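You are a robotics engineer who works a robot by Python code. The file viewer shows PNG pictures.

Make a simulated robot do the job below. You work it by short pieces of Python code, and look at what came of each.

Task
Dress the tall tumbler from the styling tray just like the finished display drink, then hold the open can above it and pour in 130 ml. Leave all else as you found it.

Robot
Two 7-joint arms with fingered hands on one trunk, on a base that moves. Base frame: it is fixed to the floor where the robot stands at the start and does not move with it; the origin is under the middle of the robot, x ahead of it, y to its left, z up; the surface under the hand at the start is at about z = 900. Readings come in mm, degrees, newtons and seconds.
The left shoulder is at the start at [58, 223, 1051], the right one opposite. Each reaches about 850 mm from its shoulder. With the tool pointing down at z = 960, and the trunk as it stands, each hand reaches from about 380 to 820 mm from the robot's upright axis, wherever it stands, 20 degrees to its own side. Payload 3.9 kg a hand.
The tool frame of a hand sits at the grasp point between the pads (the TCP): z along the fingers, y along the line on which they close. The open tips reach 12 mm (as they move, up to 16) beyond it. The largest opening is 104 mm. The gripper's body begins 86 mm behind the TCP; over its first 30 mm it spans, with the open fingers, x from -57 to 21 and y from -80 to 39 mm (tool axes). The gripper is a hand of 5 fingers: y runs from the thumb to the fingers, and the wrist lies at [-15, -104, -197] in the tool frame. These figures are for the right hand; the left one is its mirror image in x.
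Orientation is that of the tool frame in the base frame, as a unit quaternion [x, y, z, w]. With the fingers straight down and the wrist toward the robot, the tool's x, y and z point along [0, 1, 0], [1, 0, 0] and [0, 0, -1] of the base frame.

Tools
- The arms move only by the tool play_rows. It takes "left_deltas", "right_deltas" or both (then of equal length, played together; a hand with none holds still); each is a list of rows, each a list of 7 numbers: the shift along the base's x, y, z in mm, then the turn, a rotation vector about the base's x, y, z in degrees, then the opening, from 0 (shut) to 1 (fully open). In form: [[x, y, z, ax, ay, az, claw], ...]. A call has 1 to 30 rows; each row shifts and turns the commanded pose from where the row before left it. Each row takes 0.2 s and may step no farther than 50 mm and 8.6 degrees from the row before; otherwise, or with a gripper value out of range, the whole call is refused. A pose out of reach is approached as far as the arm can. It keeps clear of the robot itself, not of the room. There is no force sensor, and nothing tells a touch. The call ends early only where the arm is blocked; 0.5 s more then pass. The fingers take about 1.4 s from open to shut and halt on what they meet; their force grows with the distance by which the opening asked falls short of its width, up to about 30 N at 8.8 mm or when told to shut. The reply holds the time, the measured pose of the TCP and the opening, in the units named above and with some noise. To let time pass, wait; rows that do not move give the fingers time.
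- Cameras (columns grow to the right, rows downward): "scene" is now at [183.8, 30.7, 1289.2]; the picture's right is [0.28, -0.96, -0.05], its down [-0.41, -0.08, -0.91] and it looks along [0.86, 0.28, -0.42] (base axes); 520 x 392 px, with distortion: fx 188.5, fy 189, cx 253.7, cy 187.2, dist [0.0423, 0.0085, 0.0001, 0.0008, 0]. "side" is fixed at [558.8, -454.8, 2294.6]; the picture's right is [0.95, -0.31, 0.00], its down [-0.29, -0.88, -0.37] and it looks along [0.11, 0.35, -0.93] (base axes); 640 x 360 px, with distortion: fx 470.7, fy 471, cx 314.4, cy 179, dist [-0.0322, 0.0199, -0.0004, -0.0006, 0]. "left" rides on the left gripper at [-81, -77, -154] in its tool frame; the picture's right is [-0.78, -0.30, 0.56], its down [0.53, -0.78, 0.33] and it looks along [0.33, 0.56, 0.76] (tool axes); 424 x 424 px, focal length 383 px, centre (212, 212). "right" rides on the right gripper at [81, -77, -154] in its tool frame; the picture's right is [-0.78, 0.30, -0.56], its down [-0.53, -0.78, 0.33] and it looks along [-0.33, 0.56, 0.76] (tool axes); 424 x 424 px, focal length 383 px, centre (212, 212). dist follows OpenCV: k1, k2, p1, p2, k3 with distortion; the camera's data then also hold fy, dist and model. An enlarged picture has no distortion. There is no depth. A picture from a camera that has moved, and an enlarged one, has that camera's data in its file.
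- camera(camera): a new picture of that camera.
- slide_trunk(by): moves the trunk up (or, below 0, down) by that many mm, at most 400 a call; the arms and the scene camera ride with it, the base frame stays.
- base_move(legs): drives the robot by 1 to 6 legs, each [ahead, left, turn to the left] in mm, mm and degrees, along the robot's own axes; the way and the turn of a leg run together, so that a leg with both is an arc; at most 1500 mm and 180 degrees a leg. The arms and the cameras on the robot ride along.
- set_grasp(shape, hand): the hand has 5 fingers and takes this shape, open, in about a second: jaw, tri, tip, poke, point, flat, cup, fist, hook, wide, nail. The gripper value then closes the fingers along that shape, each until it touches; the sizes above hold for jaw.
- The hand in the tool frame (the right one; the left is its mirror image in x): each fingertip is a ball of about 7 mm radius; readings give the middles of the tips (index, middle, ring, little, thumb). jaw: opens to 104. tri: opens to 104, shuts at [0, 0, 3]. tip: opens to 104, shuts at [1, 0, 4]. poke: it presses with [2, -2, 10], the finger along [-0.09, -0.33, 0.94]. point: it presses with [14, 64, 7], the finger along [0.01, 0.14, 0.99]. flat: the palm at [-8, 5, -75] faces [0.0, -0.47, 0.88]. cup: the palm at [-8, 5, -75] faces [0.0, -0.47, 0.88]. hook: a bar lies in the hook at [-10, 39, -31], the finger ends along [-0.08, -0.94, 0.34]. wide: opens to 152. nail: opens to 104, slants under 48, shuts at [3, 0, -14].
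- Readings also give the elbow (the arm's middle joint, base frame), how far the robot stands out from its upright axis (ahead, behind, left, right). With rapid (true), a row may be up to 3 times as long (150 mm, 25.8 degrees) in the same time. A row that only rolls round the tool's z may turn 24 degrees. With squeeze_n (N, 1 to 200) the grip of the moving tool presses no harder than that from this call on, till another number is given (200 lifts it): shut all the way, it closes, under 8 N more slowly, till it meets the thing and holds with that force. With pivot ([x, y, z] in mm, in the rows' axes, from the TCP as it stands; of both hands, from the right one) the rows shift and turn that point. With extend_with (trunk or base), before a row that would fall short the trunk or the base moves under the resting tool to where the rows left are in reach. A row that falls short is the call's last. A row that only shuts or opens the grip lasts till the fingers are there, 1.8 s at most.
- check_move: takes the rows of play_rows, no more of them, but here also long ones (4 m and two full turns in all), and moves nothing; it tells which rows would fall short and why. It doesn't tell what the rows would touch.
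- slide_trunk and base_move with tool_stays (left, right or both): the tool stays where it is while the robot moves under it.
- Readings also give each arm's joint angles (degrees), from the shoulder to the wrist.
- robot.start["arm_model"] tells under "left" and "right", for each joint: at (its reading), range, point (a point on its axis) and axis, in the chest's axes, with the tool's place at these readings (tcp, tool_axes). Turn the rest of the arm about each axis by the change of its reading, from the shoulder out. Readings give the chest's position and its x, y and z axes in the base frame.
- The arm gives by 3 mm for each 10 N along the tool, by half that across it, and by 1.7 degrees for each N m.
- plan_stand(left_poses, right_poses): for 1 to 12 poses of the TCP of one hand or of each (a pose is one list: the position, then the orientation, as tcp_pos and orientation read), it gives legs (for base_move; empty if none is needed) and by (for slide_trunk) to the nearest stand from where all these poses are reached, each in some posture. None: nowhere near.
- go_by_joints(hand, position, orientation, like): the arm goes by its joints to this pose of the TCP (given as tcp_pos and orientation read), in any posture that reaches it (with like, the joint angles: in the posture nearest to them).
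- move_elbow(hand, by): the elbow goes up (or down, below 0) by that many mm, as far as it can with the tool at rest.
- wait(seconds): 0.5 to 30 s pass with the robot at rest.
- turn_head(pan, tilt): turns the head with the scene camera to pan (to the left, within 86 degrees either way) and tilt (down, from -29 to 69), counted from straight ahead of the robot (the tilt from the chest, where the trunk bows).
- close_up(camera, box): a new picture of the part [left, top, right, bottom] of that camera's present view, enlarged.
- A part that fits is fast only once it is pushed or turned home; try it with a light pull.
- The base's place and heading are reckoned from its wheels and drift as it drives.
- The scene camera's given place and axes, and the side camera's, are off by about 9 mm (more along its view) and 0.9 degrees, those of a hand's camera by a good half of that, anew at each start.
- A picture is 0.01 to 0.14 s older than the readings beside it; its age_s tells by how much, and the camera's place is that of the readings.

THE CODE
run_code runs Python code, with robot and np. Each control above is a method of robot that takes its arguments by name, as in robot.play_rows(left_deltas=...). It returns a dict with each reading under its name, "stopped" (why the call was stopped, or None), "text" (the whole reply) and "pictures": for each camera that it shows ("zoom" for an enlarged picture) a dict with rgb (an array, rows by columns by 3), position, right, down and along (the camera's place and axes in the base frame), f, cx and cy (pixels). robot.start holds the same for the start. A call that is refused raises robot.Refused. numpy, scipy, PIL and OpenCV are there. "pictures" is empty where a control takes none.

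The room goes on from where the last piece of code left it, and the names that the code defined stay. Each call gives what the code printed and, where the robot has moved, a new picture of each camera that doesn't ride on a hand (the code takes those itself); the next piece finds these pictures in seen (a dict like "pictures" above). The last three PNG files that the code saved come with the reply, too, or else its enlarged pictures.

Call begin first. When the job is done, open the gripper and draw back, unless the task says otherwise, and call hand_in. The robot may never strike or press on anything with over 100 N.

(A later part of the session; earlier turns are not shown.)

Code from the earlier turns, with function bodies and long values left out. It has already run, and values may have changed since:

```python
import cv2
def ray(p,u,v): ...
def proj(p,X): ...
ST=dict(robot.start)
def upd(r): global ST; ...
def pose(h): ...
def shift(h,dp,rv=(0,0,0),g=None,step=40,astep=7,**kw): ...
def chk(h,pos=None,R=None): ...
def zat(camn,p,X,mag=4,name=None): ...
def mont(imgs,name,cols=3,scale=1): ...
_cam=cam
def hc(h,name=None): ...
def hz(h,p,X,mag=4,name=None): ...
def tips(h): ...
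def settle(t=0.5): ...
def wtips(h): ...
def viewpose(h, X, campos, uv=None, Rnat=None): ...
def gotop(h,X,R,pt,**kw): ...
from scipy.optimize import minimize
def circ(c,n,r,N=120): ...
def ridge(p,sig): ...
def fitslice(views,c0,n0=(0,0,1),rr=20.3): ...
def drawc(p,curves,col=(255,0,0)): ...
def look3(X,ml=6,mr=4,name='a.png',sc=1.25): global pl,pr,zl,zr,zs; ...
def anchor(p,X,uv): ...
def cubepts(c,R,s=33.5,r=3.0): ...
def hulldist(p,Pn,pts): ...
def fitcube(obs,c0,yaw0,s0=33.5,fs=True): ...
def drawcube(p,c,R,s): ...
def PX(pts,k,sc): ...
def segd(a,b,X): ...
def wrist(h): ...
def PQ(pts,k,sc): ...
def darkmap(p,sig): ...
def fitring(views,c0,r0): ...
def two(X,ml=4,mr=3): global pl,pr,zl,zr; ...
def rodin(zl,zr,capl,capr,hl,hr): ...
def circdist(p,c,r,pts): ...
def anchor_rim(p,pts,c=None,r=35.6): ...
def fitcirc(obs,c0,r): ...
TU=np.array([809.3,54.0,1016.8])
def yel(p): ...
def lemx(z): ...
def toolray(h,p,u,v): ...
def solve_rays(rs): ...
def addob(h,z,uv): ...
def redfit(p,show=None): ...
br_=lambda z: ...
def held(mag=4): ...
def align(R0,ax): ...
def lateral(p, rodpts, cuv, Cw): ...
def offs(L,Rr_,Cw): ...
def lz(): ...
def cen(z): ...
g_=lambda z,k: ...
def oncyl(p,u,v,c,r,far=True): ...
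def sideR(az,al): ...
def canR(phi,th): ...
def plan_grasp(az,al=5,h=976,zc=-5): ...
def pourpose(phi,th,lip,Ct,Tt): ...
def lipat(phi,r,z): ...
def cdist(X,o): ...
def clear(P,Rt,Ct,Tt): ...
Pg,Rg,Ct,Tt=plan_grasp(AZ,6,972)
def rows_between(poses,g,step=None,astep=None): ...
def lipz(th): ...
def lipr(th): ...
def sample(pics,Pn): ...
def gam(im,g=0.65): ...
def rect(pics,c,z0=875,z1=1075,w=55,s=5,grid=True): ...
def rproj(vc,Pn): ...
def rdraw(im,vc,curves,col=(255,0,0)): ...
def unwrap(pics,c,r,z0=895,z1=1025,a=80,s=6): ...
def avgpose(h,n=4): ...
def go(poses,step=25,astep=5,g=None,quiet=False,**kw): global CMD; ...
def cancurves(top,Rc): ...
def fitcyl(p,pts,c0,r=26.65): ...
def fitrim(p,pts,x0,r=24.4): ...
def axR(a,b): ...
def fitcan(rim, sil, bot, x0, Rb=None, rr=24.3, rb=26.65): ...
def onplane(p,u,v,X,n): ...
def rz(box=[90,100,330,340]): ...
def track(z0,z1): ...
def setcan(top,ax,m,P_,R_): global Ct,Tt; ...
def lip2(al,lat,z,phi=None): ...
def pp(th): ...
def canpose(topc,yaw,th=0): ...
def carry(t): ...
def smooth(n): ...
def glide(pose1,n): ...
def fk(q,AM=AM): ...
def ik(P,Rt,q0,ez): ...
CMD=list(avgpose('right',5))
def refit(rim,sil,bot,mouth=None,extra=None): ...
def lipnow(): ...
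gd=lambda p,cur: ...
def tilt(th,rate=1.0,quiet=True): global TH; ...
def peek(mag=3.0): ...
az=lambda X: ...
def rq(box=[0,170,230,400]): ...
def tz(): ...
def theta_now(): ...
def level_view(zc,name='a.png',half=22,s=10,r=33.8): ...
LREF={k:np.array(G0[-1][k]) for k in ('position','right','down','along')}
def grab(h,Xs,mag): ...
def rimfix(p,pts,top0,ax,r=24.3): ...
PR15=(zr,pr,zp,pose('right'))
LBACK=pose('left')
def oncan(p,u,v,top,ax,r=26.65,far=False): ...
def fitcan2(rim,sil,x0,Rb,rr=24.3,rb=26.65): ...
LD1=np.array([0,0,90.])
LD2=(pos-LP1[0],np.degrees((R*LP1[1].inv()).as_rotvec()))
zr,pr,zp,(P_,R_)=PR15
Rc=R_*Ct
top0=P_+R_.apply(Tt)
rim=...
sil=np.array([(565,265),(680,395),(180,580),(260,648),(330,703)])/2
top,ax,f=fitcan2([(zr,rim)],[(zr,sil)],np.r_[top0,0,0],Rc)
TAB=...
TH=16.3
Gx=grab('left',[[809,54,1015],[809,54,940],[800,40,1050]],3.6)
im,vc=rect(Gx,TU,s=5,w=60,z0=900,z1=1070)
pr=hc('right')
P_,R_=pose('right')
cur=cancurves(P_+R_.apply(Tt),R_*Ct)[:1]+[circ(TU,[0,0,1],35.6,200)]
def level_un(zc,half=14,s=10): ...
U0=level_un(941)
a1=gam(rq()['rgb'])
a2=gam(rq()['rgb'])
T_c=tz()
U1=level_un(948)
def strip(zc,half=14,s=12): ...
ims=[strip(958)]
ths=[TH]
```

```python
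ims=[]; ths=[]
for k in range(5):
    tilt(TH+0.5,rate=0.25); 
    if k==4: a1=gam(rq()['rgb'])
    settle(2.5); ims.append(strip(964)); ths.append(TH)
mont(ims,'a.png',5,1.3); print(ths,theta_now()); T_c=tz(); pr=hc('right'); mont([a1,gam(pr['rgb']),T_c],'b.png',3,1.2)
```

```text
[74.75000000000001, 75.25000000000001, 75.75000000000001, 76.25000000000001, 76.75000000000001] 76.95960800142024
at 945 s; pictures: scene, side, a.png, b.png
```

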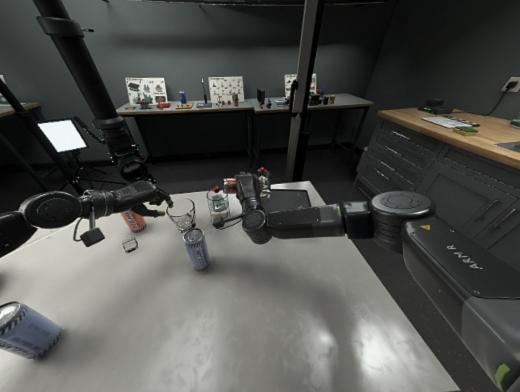

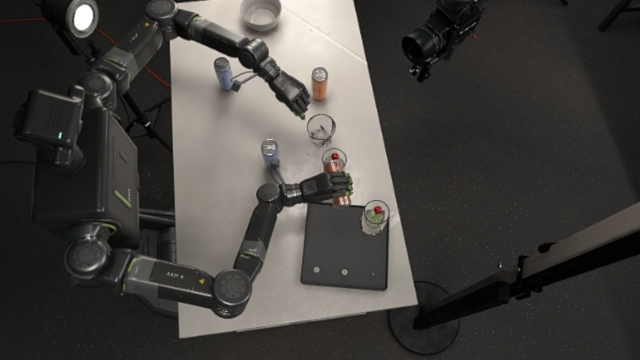

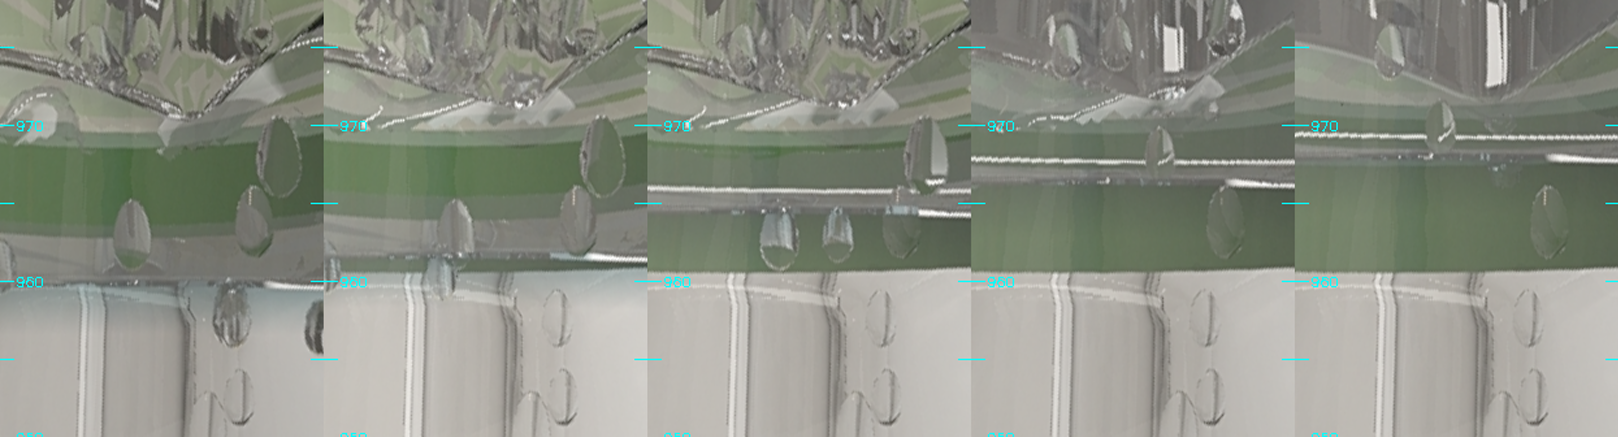

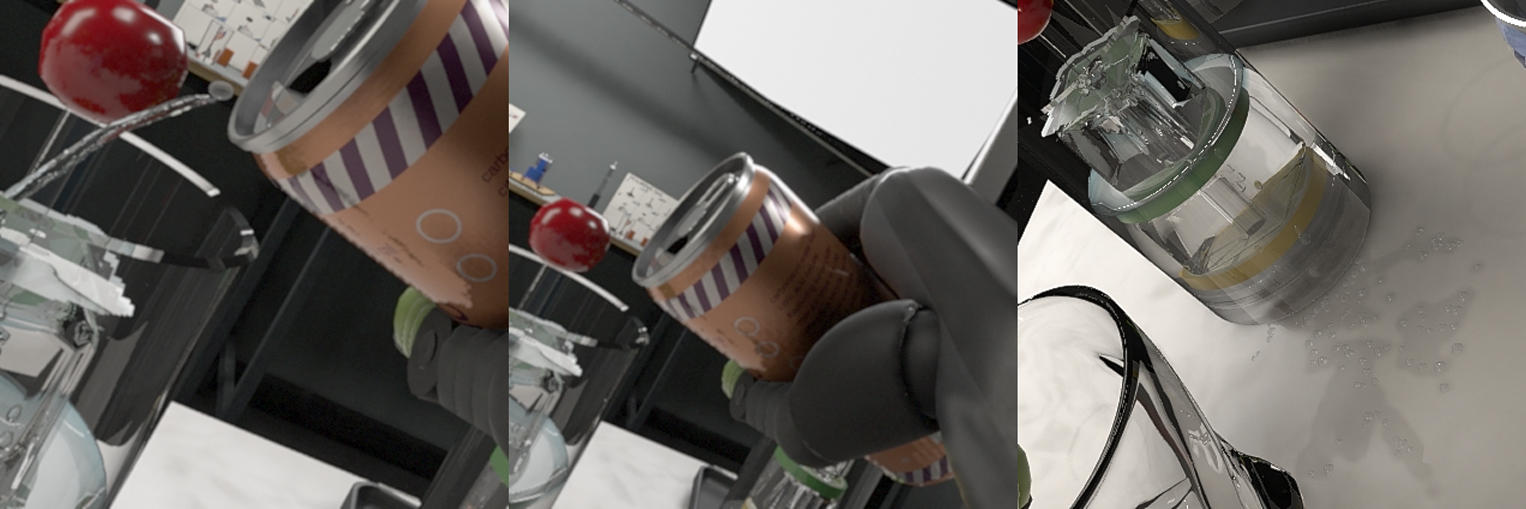

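```python
tilt(70,rate=1.5); tilt(45,rate=2.5); tilt(15,rate=2.0); settle(2); print(ST['right_joint angles'])
Gx=grab('left',[[809,54,1010],[809,54,975],[809,54,940],[809,54,905]],4); im,vc=rect(Gx,TU,s=6,w=45,z0=875,z1=1055)
pd=_cam('side'); zd=zat('side',pd,[809,54,1000],12); ps=_cam('scene'); zs=zat('scene',ps,[809,54,985],9)
mont([im],'a.png',1,1); mont([gam(zd['rgb']),gam(zs['rgb'])],'b.png',2,1.4); mont([strip(966)],'c.png',1,1.5)
```

```text
[67.1, 28.0, -84.0, 92.0, 162.3, 59.1, -22.6]
at 954 s; pictures: scene, side, a.png, b.png, c.png
```

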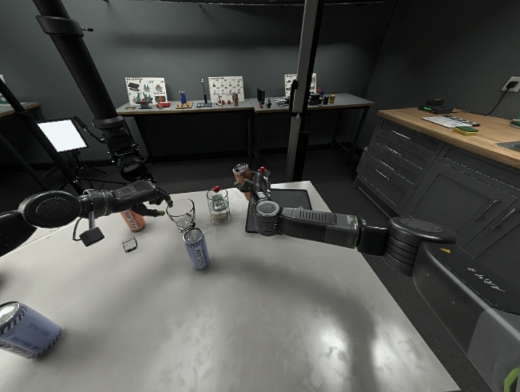

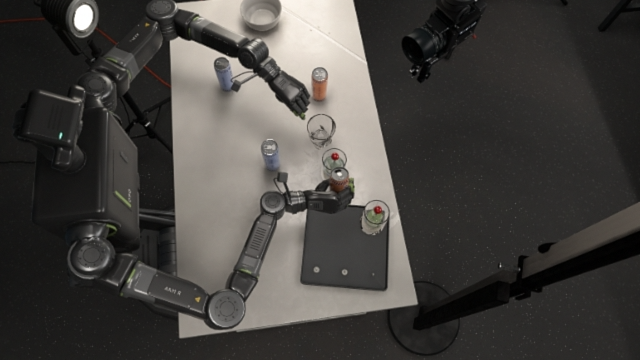

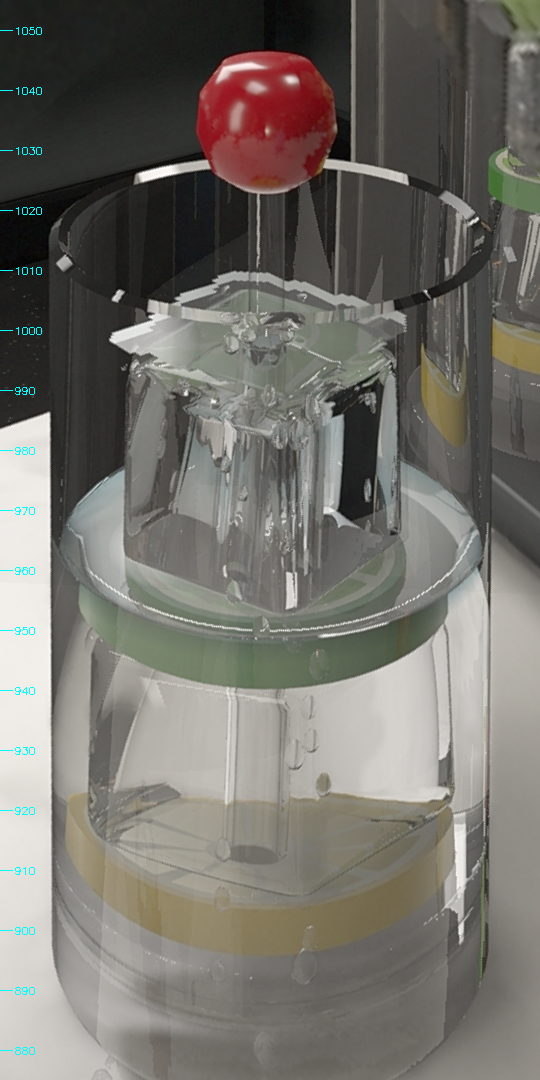

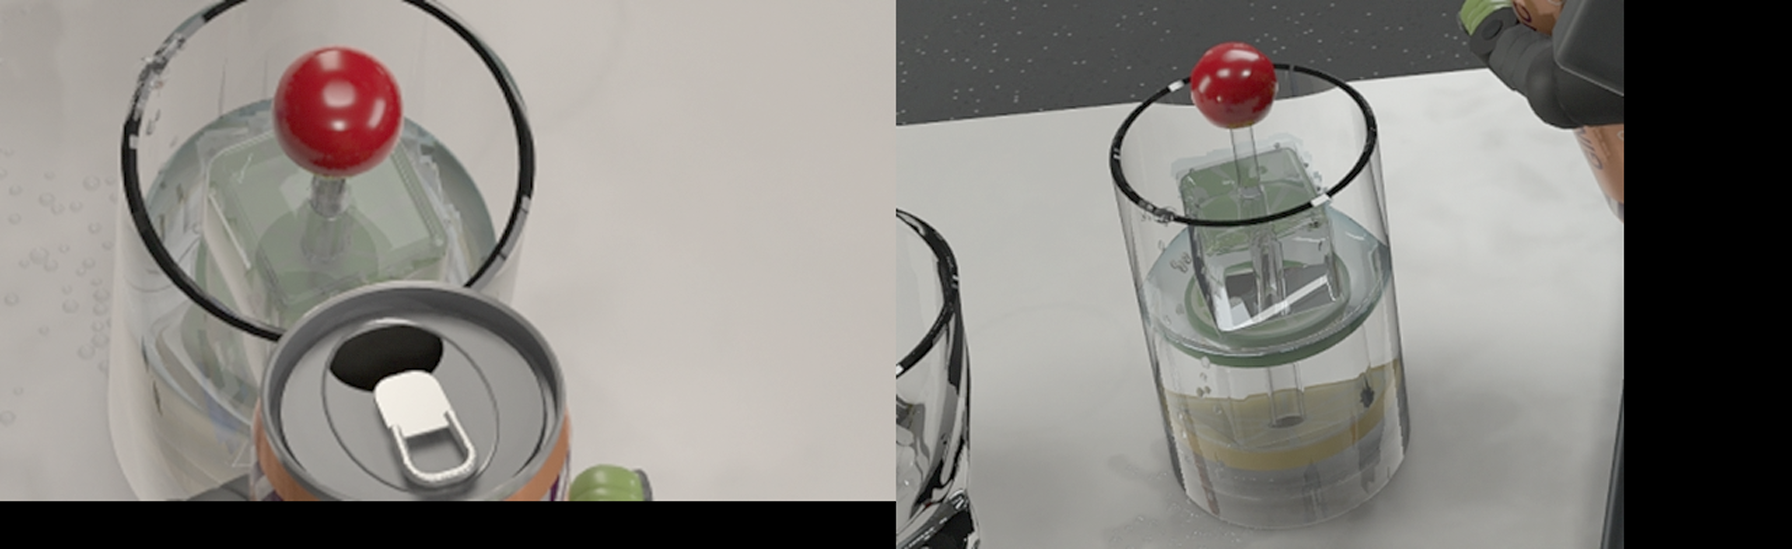

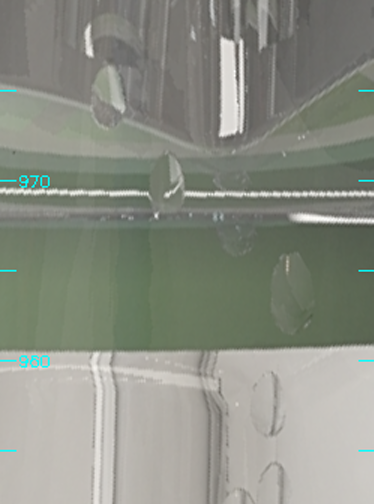

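```python
PCHK=canpose([700,-75,1130],122,-22); print(clear(*PCHK,Ct,Tt),PCHK[0]+PCHK[1].apply([-15,-104,-197]))
PMID=canpose([735,-55,1130],112,2); print(clear(*PMID,Ct,Tt))
print(robot.check_move(right_deltas=rows_between([tuple(CMD),PMID,PCHK],0.0))['text'][:200])
q=np.array(ST['right_joint angles'])
for ps_ in (PMID,PCHK):
    for ez in (1060,1100,1140): print(ez,ik(*ps_,q,ez))
```

```text
{'tumb': ('can', 97), 'cherry': ('index', 110), 'disp': ('knuck', 116), 'blue': ('can', 126), 'rocks': ('can', 182), 'tray': ('can', 85)} [ 522.4 -163.1 1087.7]
{'tumb': ('thumbtip', 70), 'cherry': ('thumbtip', 82), 'disp': ('little', 79), 'blue': ('thumbip', 150), 'rocks': ('thumbtip', 175), 'tray': ('can', 84)}
every row is in reach
right fingertips at the last pose, as now bent (base frame): [[716.0, -34.0, 1079.0], [707.0, -32.0, 1064.0], [703.0, -32.0, 1048.0], [705.0, -45.0, 1030.0], [688.0, -23.0, 1081.
1060 (array([ 51.2,  39.7, -62.6, 103.5, 174.5,  32.1, -34.7]), np.float64(4.547473508864641e-13), array([ 326.6, -330.4, 1060. ]))
1100 (array([ 61.4,  42.6, -76.4, 103.5, 167.3,  33.5, -18.6]), np.float64(1.4630551534732174e-13), array([ 339.4, -344.5, 1100. ]))
1140 (array([ 72.1,  43.5, -90.5, 103.5, 161.5,  35.8,  -4.2]), np.float64(1.5916157281026244e-12), array([ 352.7, -350.3, 1140. ]))
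1060 (array([ 45.7,  46.5, -56.8, 109.6, 200.2,  20.7, -36. ]), np.float64(2.798888119687895e-13), array([ 288.6, -354.8, 1060. ]))
1100 (array([ 56.8,  50. , -71.5, 109.6, 181.7,  19. , -10.4]), np.float64(9.376275200954448e-12), array([ 300.5, -369.9, 1100. ]))
1140 (array([ 69. ,  51.5, -87.2, 109.6, 163.2,  20.1,  14.8]), np.float64(4.547473508864641e-13), array([ 313.6, -377.2, 1140. ]))
at 954 s; pictures: scene, side
```

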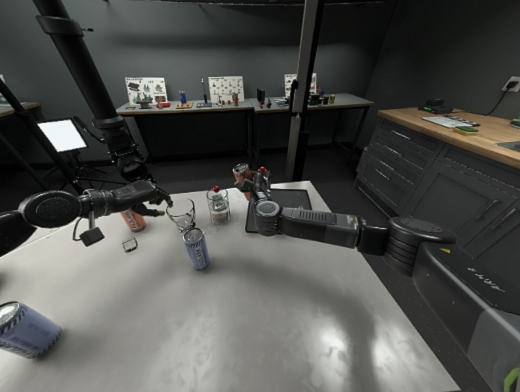

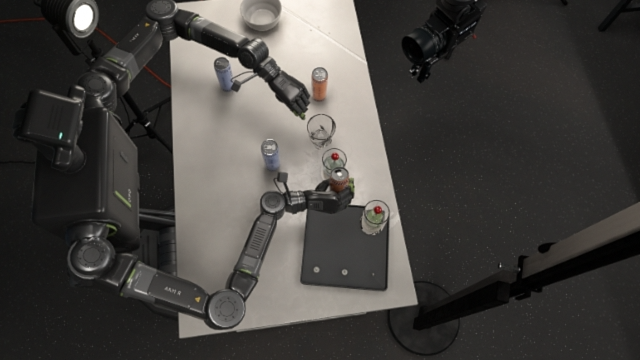

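```python
POUR15=(CMD[0].copy(),CMD[1])
PS=canpose([690,-50,1130],122,15); print(clear(*PS,Ct,Tt))
r=glide(PS,16); print(ST['right_joint angles'])
if ST['right_elbow'][2]<1165: upd(robot.move_elbow(hand='right',by=float(1175-ST['right_elbow'][2]))); print(ST['right_elbow'],ST['right_joint angles'])
r=glide(PCHK,16); print(ST['right_joint angles']); settle(2)
P_,R_=pose('right'); Rc=R_*Ct; top0=P_+R_.apply(Tt); Xw=top0+Rc.apply([26,0,-80])
LB2=pose('left'); cam0=hc('left')['position']
pos,R=viewpose('left',Xw,np.array(cam0)+[0,0,10],(330,130),LB2[1]); print(pos,chk('left',pos,R)[:25],np.degrees((R*LB2[1].inv()).magnitude()))
print(proj(hc('left'),Xw))
```

```text
{'tumb': ('index', 94), 'cherry': ('index', 106), 'disp': ('little', 103), 'blue': ('thumbip', 146), 'rocks': ('thumbtip', 195), 'tray': ('can', 83)}
at [ 710.6  -39.8 1063.7] err [-0.6 -2.7 -0.4] ang 0.59 elbow [315.3, -377.1, 1141.6] w 20.9 t 957.6
[69.6, 50.9, -88.2, 108.0, 154.4, 24.2, -13.1]
[328.8, -379.8, 1172.8] [79.5, 50.7, -100.2, 108.5, 148.0, 27.3, -0.9]
at [ 700.9  -30.6 1075.6] err [ 0.8 -2.2 -1.6] ang 0.4 elbow [322.8, -376.2, 1170.4] w 21.0 t 962.1
[79.0, 51.4, -99.7, 109.5, 152.0, 22.0, 31.4]
[ 717.8  156.2 1078.9] every row is in reach
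lef 20.45579274066041
[367.3 -60.2]
at 964 s; pictures: scene, side
```

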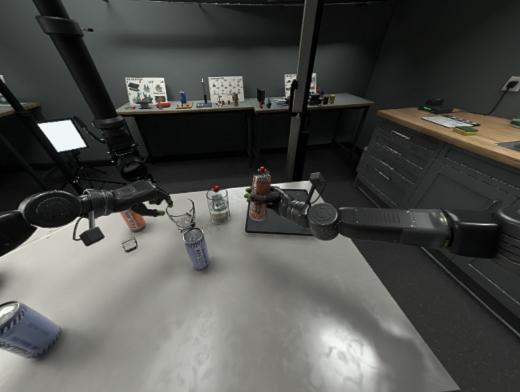

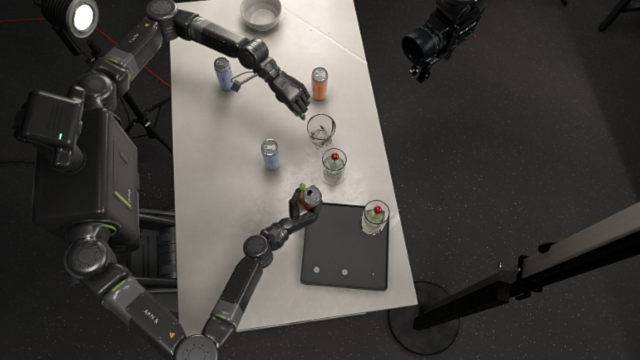

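```python
pos,R=viewpose('left',Xw,np.array(cam0)+[0,0,30],(330,130),LB2[1])
LD3=(pos-LB2[0],np.degrees((R*LB2[1].inv()).as_rotvec())); print(pos); shift('left',*LD3); settle()
pl=hc('left'); zl=hz('left',pl,top0+Rc.apply([10,0,-62]),2.3); zp=hz('left',pl,Xw,5); ps=_cam('scene'); zs=zat('scene',ps,Xw,7)
mont([gam(zl['rgb']),gam(zp['rgb'])],'a.png',2,2); mont([gam(zs['rgb'])],'b.png',1,2)
```

```text
[ 716.7  160.1 1089.5]
left at [ 718.6  158.6 1089.2] w 13.2
at 966 s; pictures: scene, side, a.png, b.png
```

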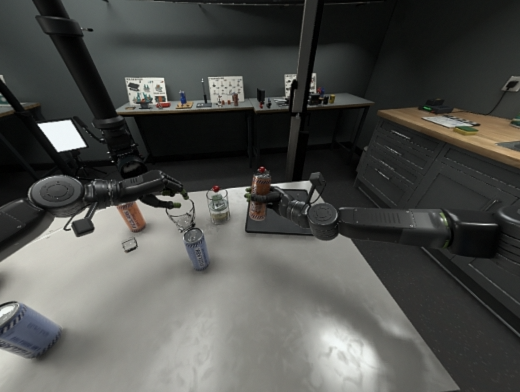

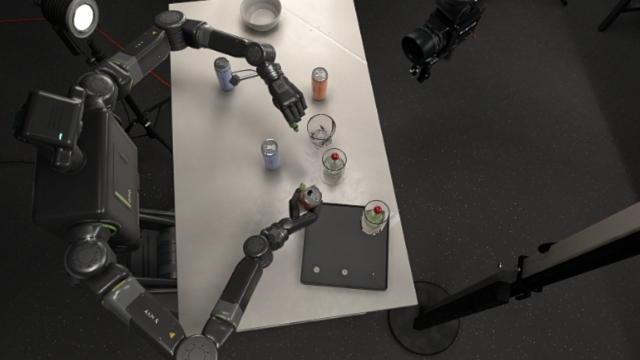

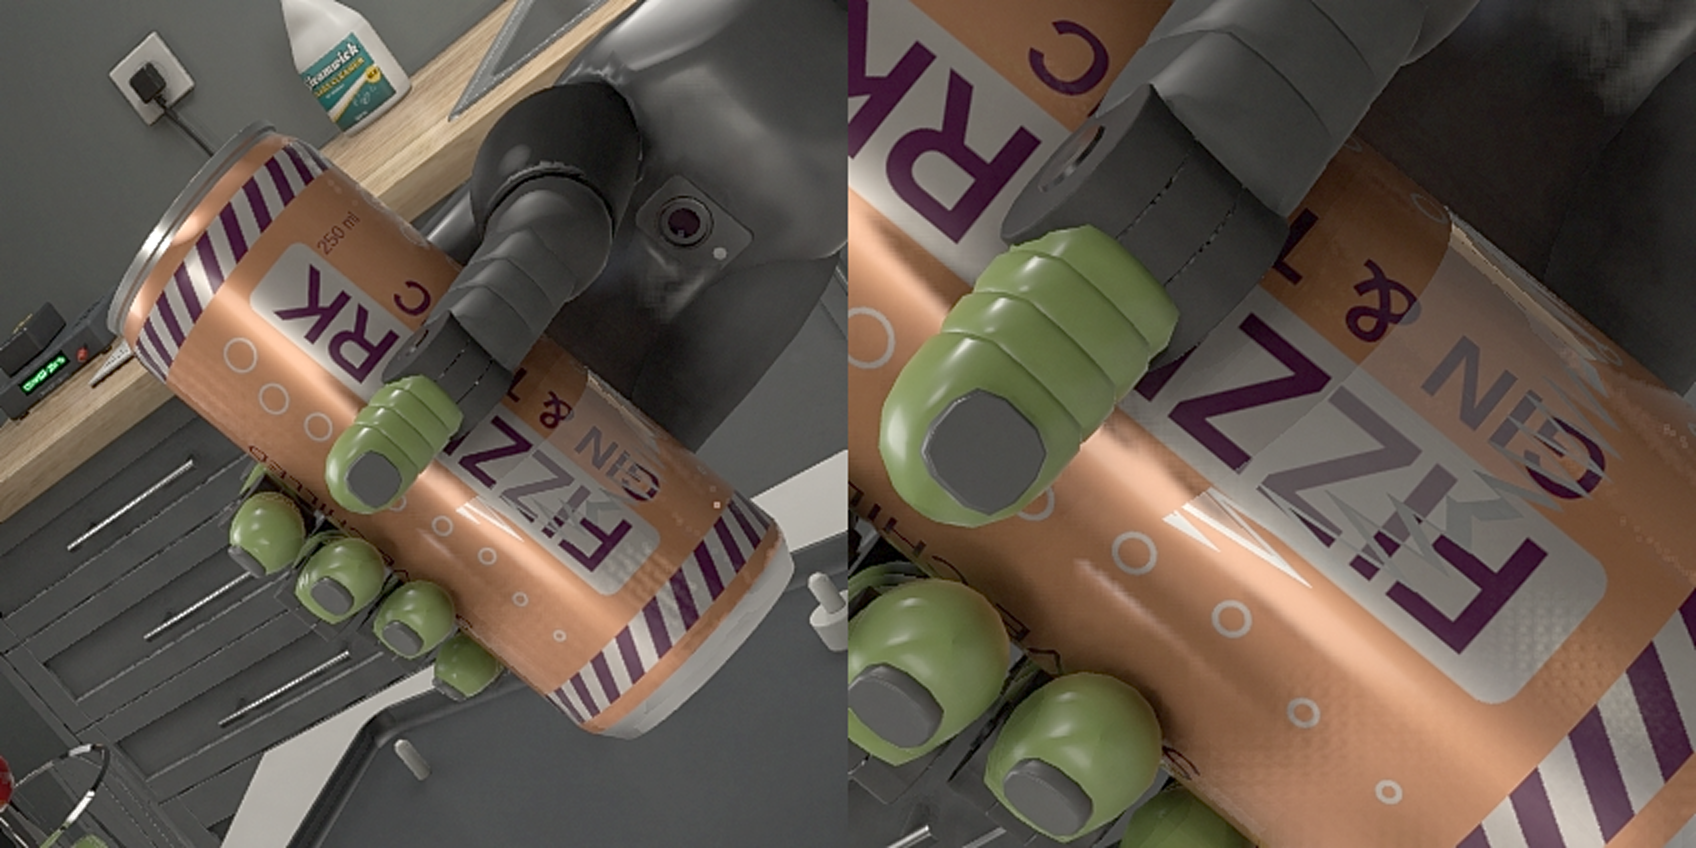

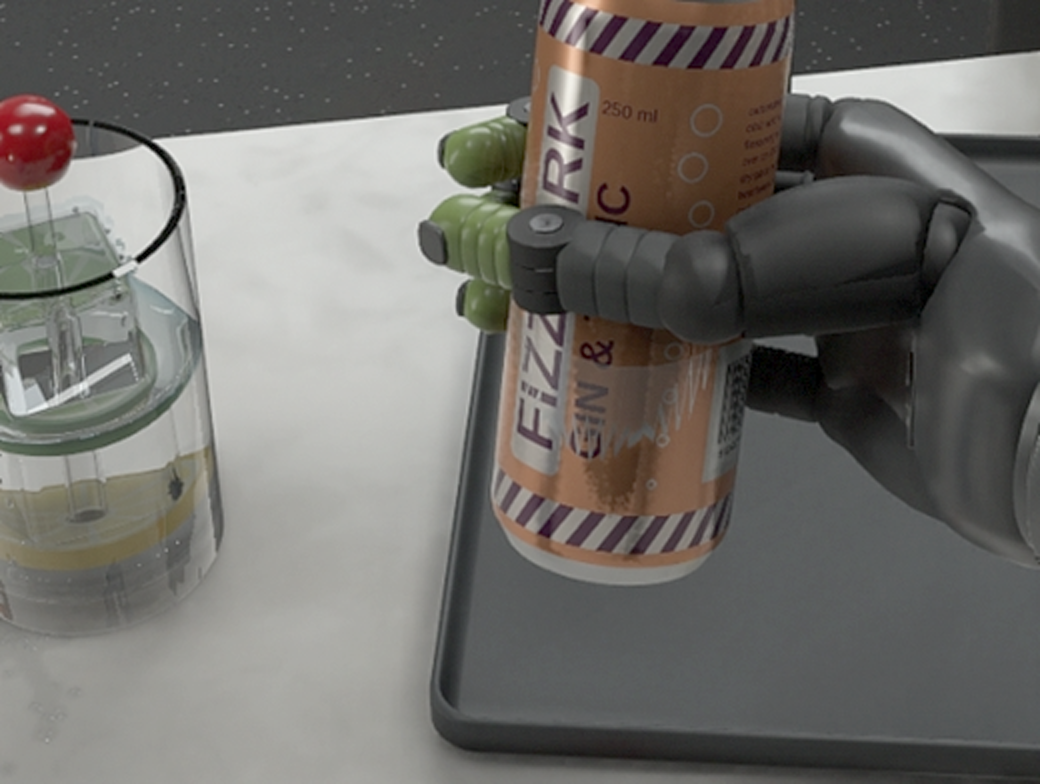

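```python
P_,R_=pose('right'); Rc=R_*Ct; top0=P_+R_.apply(Tt); ax0=Rc.apply([0,0,1])
sil=np.array([(340,172),(455,265),(560,345),(770,515),(170,392),(245,458),(500,655),(560,712)])/2
rimp=np.array([(110,320),(131,253),(186,183),(260,122)])/2
def res(x):
    ax=Rc.apply(axR(x[3],x[4])); t=top0+x[:3]; out=[]
    for q in sil:
        o,d=ray(zl,*q); n=np.cross(d,ax); n/=np.linalg.norm(n); out.append(abs((t-o)@n)-26.65)
    uv=proj(zl,circ(t,ax,24.9,1440)); D=np.linalg.norm(t-zl['position'])/zl['f']
    out+=[np.min(np.linalg.norm(uv-q,axis=1))*D for q in rimp]
    return np.r_[out,x[:3]*0.1,x[3:]*0.2]
s=minimize(lambda x:(res(x)**2).sum(),np.zeros(5),method='Nelder-Mead',options={'initial_simplex':np.vstack([np.zeros(5),np.eye(5)]),'maxiter':3000})
top=top0+s.x[:3]; ax=Rc.apply(axR(*s.x[3:])); print(s.x,res(s.x)[:12],np.degrees(np.arccos(ax[2])))
Q=[oncan(zp,u,v,top,ax) for u,v in PQ([(1165,515),(1205,490),(1300,425),(1345,380),(1420,290),(1448,232)],1,2)]
print([None if q is None else round((q[2]-top[2])/ax[2],1) for q in Q])
t_=np.linspace(0,2*np.pi,300); cur=[circ(top,ax,24.9,300),circ(top-134*ax,ax,22,300),circ(top-126*ax,ax,26.65,300)]
mont([gd(zl,cur)],'a.png',1,2.5)
```

```text
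[ 4.7 -3.7  0.6  0.1 -6.3] [ 0.  -0.3  0.1 -0.5  0.1  0.8 -1.1  0.1  0.6  0.7  0.3  0.2] 22.73550000379955
[np.float64(-73.2), np.float64(-73.3), np.float64(-73.8), np.float64(-73.4), np.float64(-73.0), np.float64(-72.8)]
at 966 s; pictures: a.png
```

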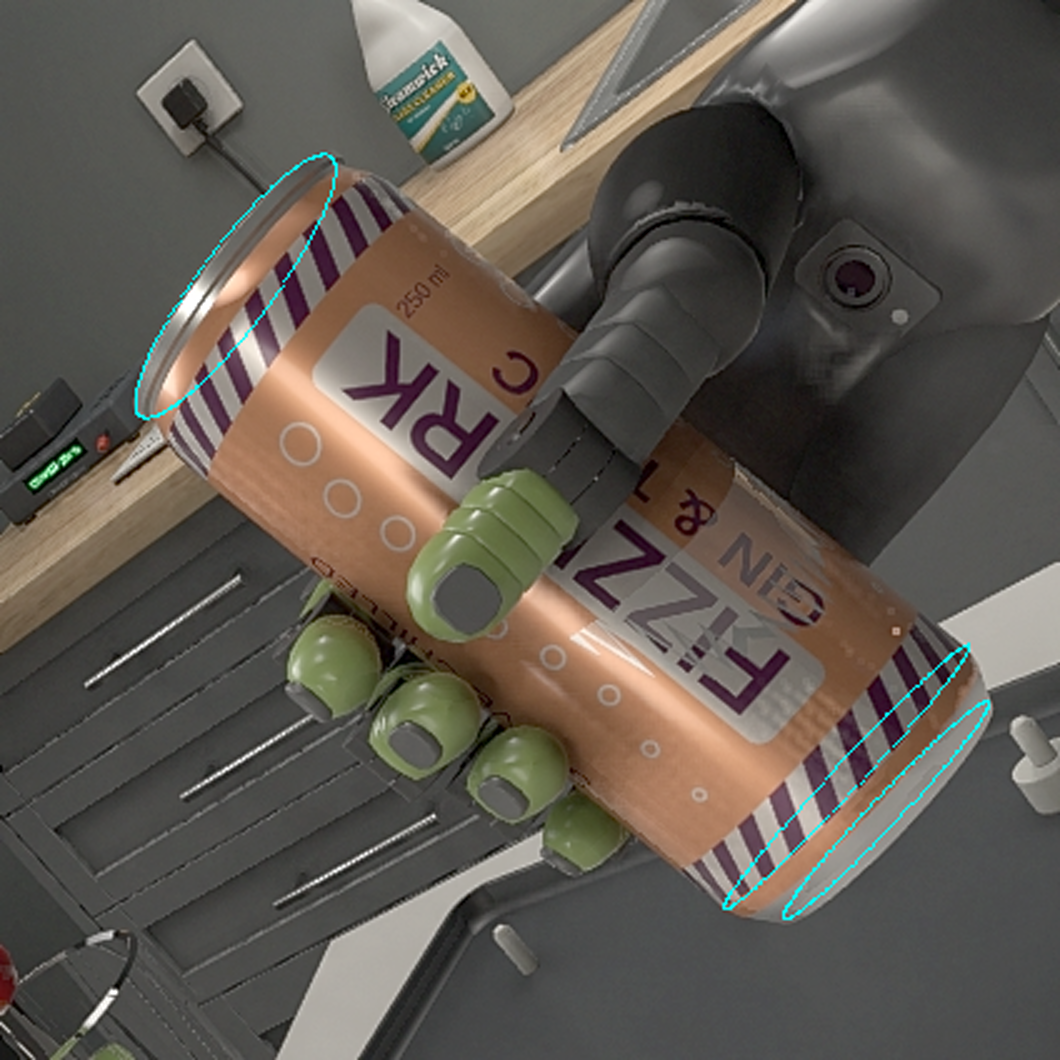

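```python
zlS,silS,rimS=zl,sil,rimp
pr=hc('right'); zr=rz(); mont([gam(pr['rgb']),gam(zr['rgb'])],'a.png',2,2)
pd=_cam('side'); zd=zat('side',pd,top0-50*ax0,6); cur=cancurves(top0,Rc); a=anchor(zd,top0,proj(zd,top0)); mont([gd(zd,cur)],'b.png',1,2)
```

```text
at 966 s; pictures: a.png, b.png
```

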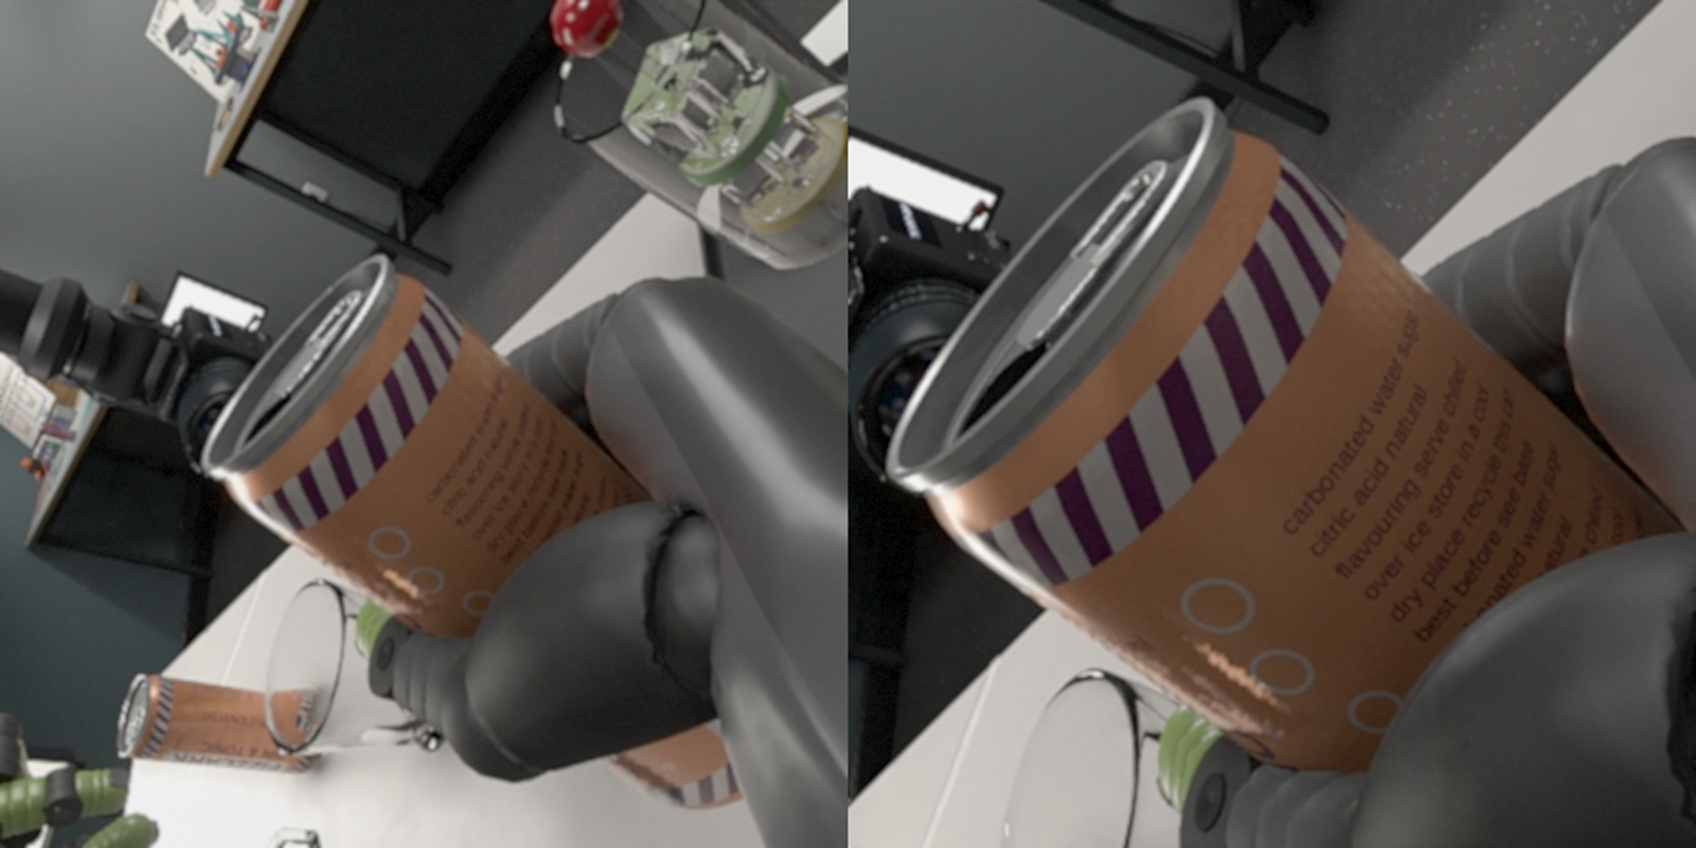

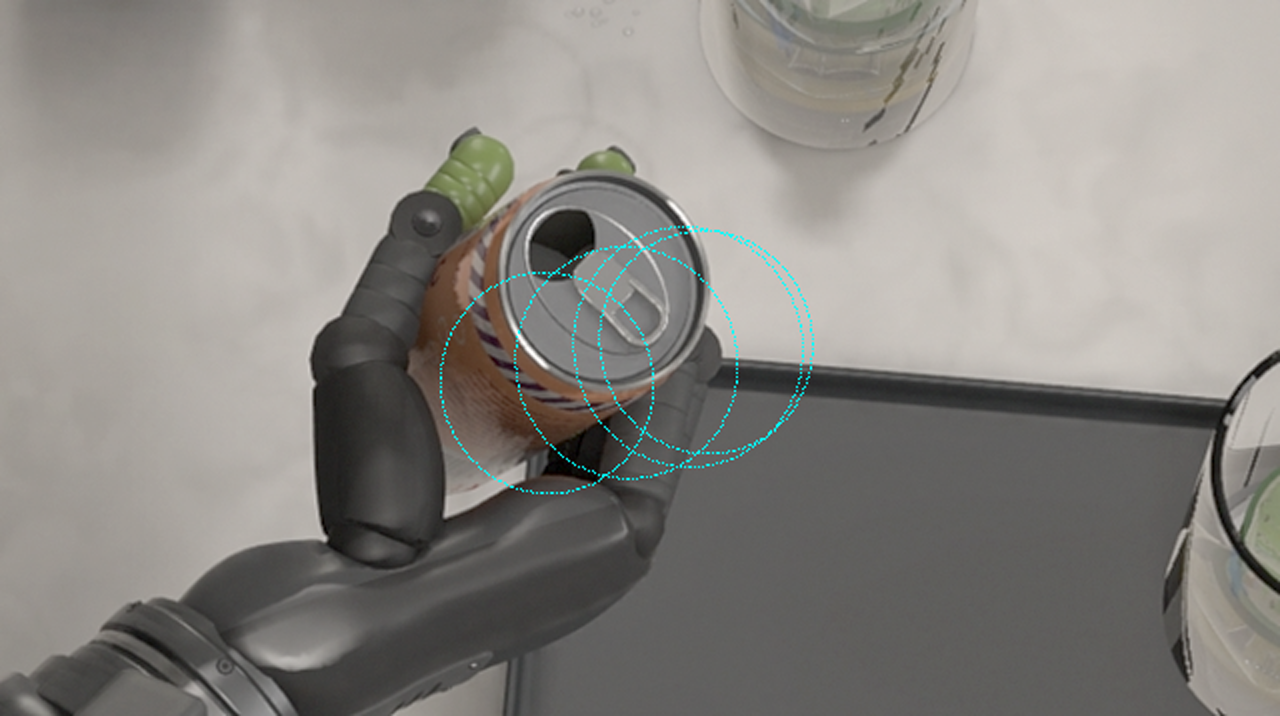

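```python
rim=PQ([(1198,101),(1140,125),(1050,205),(965,315),(910,415),(892,470),(930,470),(1020,405),(1110,305),(1185,200),(1214,125)],1,2)
sil=PQ([(1400,262),(1530,385),(1675,525),(1030,583),(1120,650),(1190,703)],1,2)
top,ax,f=fitcan2([(zr,rim)],[(zr,sil),(zlS,silS)],np.r_[top0,0,0],Rc); print(Rc.inv().apply(top-top0),np.degrees(Rc.inv().apply(ax)[:2]),f)
a=onplane(zd,533/2,218/2,top-4*ax,ax); b=onplane(zd,660/2,340/2,top-2.5*ax,ax); d=Rc.inv().apply(a-b); print('mouth yaw off (side cam)',np.degrees(np.arctan2(d[1],d[0])))
Q=[oncan(zp,u,v,top,ax) for u,v in PQ([(1165,515),(1205,490),(1300,425),(1345,380),(1420,290),(1448,232)],1,2)]; print([None if q is None else round((q[2]-top[2])/ax[2],1) for q in Q])
setcan(top,ax,Rc.apply([1,0,0]),P_,R_); print(Tt,Ct.apply([0,0,100]))
for th in (15,30,45,55,65,75,82): print(th,clear(*pp(th),Ct,Tt))
q=np.array(ST['right_joint angles'])
for th in (15,30,50,80): print(th,ik(*pp(th),q,1110)[0])
```

```text
[ 1.7 -3.5  1.2] [ 2.7 -6.6] [ 0.1  1.1  1.6  0.9 -0.   0.8  0.8  1.2  1.   0.8  0.1 -0.6 -0.4 -0.4 -0.7 -0.7 -0.5 -0.7 -0.7 -0.  -0.   0.   0.6 -1.6 -0.6]
mouth yaw off (side cam) -1.4344530363364738
[np.float64(-72.2), np.float64(-72.3), np.float64(-72.8), np.float64(-72.5), np.float64(-72.1), np.float64(-71.9)]
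[ 58.4   5.4 -38.2] [99.4  8.1 -7.1]
15 {'tumb': ('thumbip', 30), 'cherry': ('thumbip', 44), 'disp': ('little', 33), 'blue': ('wrist', 124), 'rocks': ('thumbip', 148), 'tray': ('can', 69)}
30 {'tumb': ('thumbip', 10), 'cherry': ('can', 32), 'disp': ('little', 38), 'blue': ('cam', 92), 'rocks': ('thumbip', 130), 'tray': ('can', 42)}
45 {'tumb': ('thumbip', 10), 'cherry': ('can', 13), 'disp': ('little', 39), 'blue': ('cam', 64), 'rocks': ('can', 120), 'tray': ('can', 44)}
55 {'tumb': ('can', 11), 'cherry': ('can', 10), 'disp': ('can', 33), 'blue': ('cam', 55), 'rocks': ('can', 116), 'tray': ('can', 54)}
65 {'tumb': ('can', 10), 'cherry': ('can', 8), 'disp': ('can', 30), 'blue': ('cam', 47), 'rocks': ('can', 113), 'tray': ('wrist', 68)}
75 {'tumb': ('can', 13), 'cherry': ('can', 8), 'disp': ('can', 28), 'blue': ('cam', 43), 'rocks': ('can', 112), 'tray': ('wrist', 80)}
82 {'tumb': ('can', 15), 'cherry': ('can', 7), 'disp': ('can', 28), 'blue': ('cam', 40), 'rocks': ('can', 112), 'tray': ('wrist', 89)}
15 [ 69.3  27.  -90.7  88.3 153.   58.3  -7.8]
30 [ 70.1  24.2 -96.7  85.  149.3  60.4 -15.7]
50 [ 70.2  24.  -97.3  84.7 146.9  60.1 -33.9]
80 [ 69.5  25.9 -91.4  88.  146.4  56.3 -68.7]
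at 966 s; pictures: none, as the robot has not moved
```

```python
shift('left',-LD3[0],-LD3[1]); settle()
glide(canpose([690,-50,1130],122,15),14); r=glide(pp(15),18); TH=15; print(ST['right_joint angles'])
LAT=22.5
if 'short' not in r['text']:
    tilt(40,rate=2.0); settle(2)
pl=hc('left'); zl=hz('left',pl,lipnow()+[0,-20,-10],2.4); pr=hc('right'); zr=rz(); P_,R_=pose('right'); cur=cancurves(P_+R_.apply(Tt),R_*Ct)+[circ(TU,[0,0,1],35.6,200)]
cur.append(np.array([lipnow()-[0,0,k] for k in np.arange(0,lipnow()[2]-1017,1.)]))
mont([gd(zl,cur),gd(zr,cur)],'a.png',2,2); mont([strip(968)],'b.png',1,1.5); print(lipnow())
```

```text
left at [ 751.5  210.5 1045.7] w 13.2
at [ 714.9  -36.5 1065.4] err [ 1.3 -3.1 -0.8] ang 0.51 elbow [328.9, -373.4, 1158.0] w 21.3 t 970.7
at [ 820.4  -29.7 1052.1] err [-0.  -1.7 -0.5] ang 0.65 elbow [419.0, -280.0, 1142.3] w 21.4 t 974.6
[76.2, 26.9, -100.2, 88.7, 156.2, 60.6, -1.6]
[ 786.8   30.5 1056.8]
at 980 s; pictures: scene, side, a.png, b.png
```

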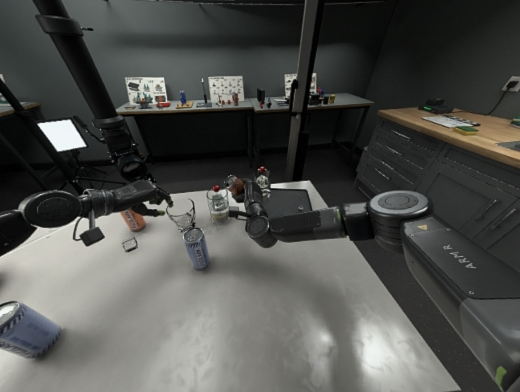

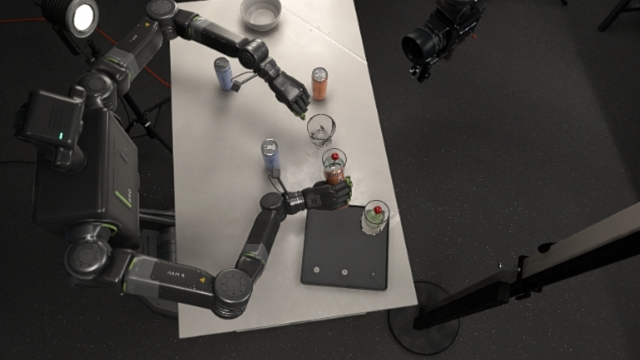

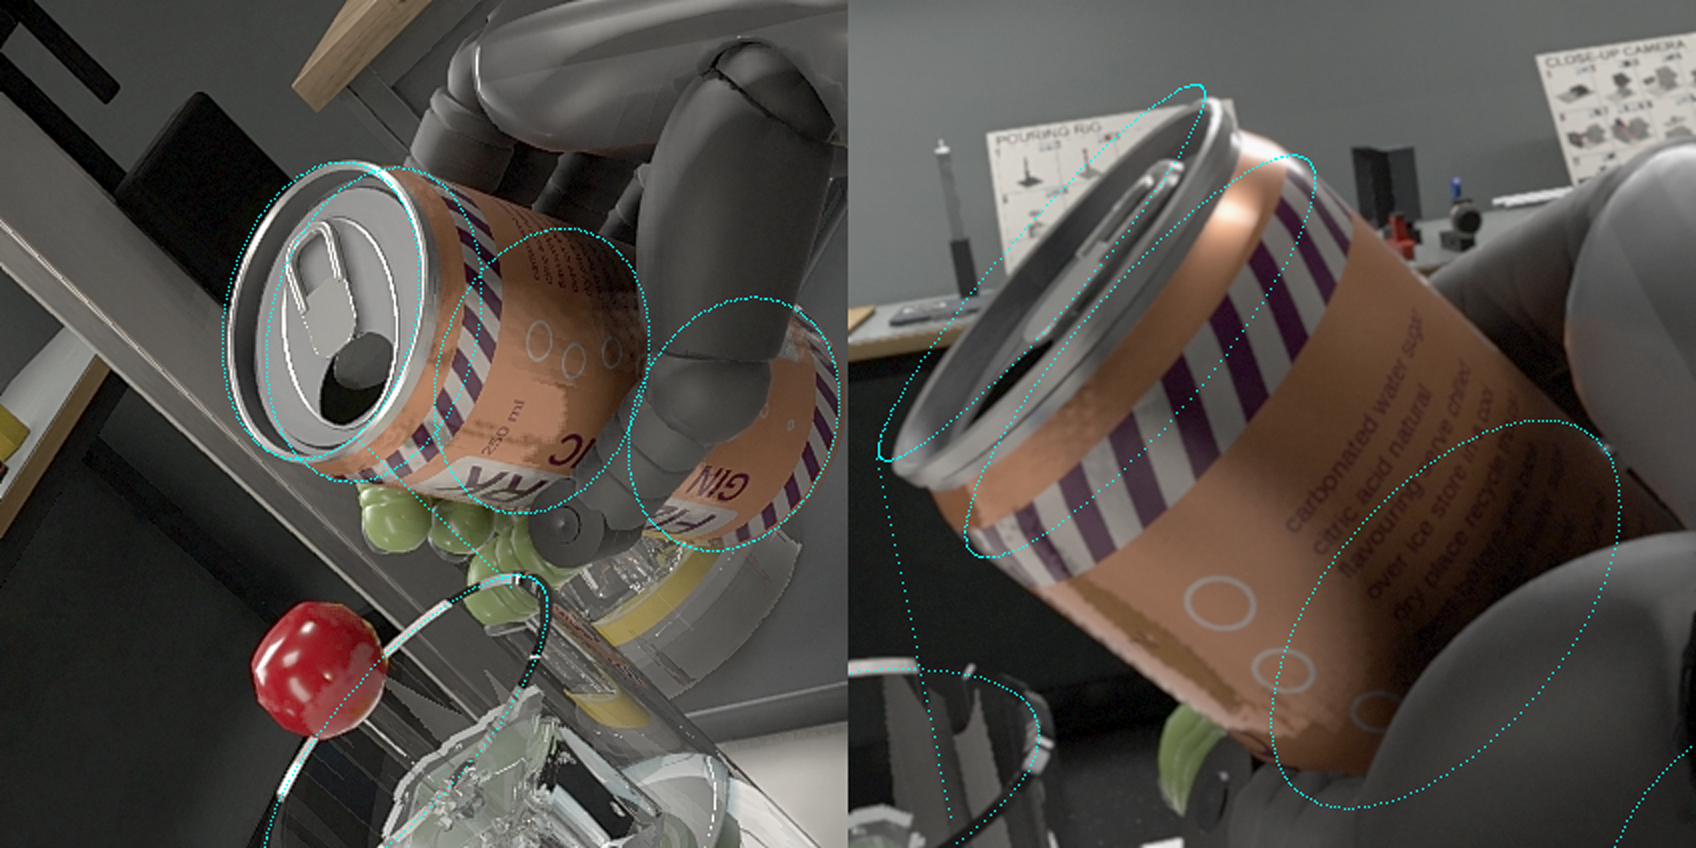

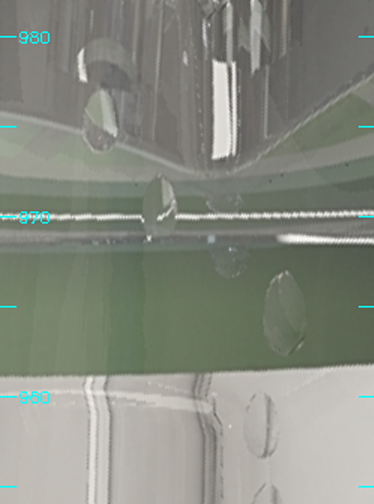

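```python
Tt=Tt-Ct.apply([0,0,1.8]); LAT=21.5; TAB[6:,1]=-17.8
tilt(60,rate=2.0); tilt(70,rate=1.0); settle(1.5)
ims=[strip(972,10)]; ths=[TH]
for k in range(4):
    tilt(TH+1.0,rate=0.33); settle(2.0); ims.append(strip(972,10)); ths.append(TH)
mont(ims,'a.png',5,1.3); print(ths,theta_now(),lipnow())
pl=hc('left'); zc=hz('left',pl,lipnow()+[0,0,8],3.5); pr=hc('right'); P_,R_=pose('right'); cur=[circ(TU,[0,0,1],35.6,200),np.array([lipnow()-[0,0,k] for k in np.arange(0,lipnow()[2]-1017,1.)])]
mont([gd(zc,cur),gd(pr,cur)],'b.png',2,1.8)
```

```text
[70, 71.0, 72.0, 73.0, 74.0] 74.06067245520433 [ 789.2   32.9 1036.1]
at 998 s; pictures: scene, side, a.png, b.png
```

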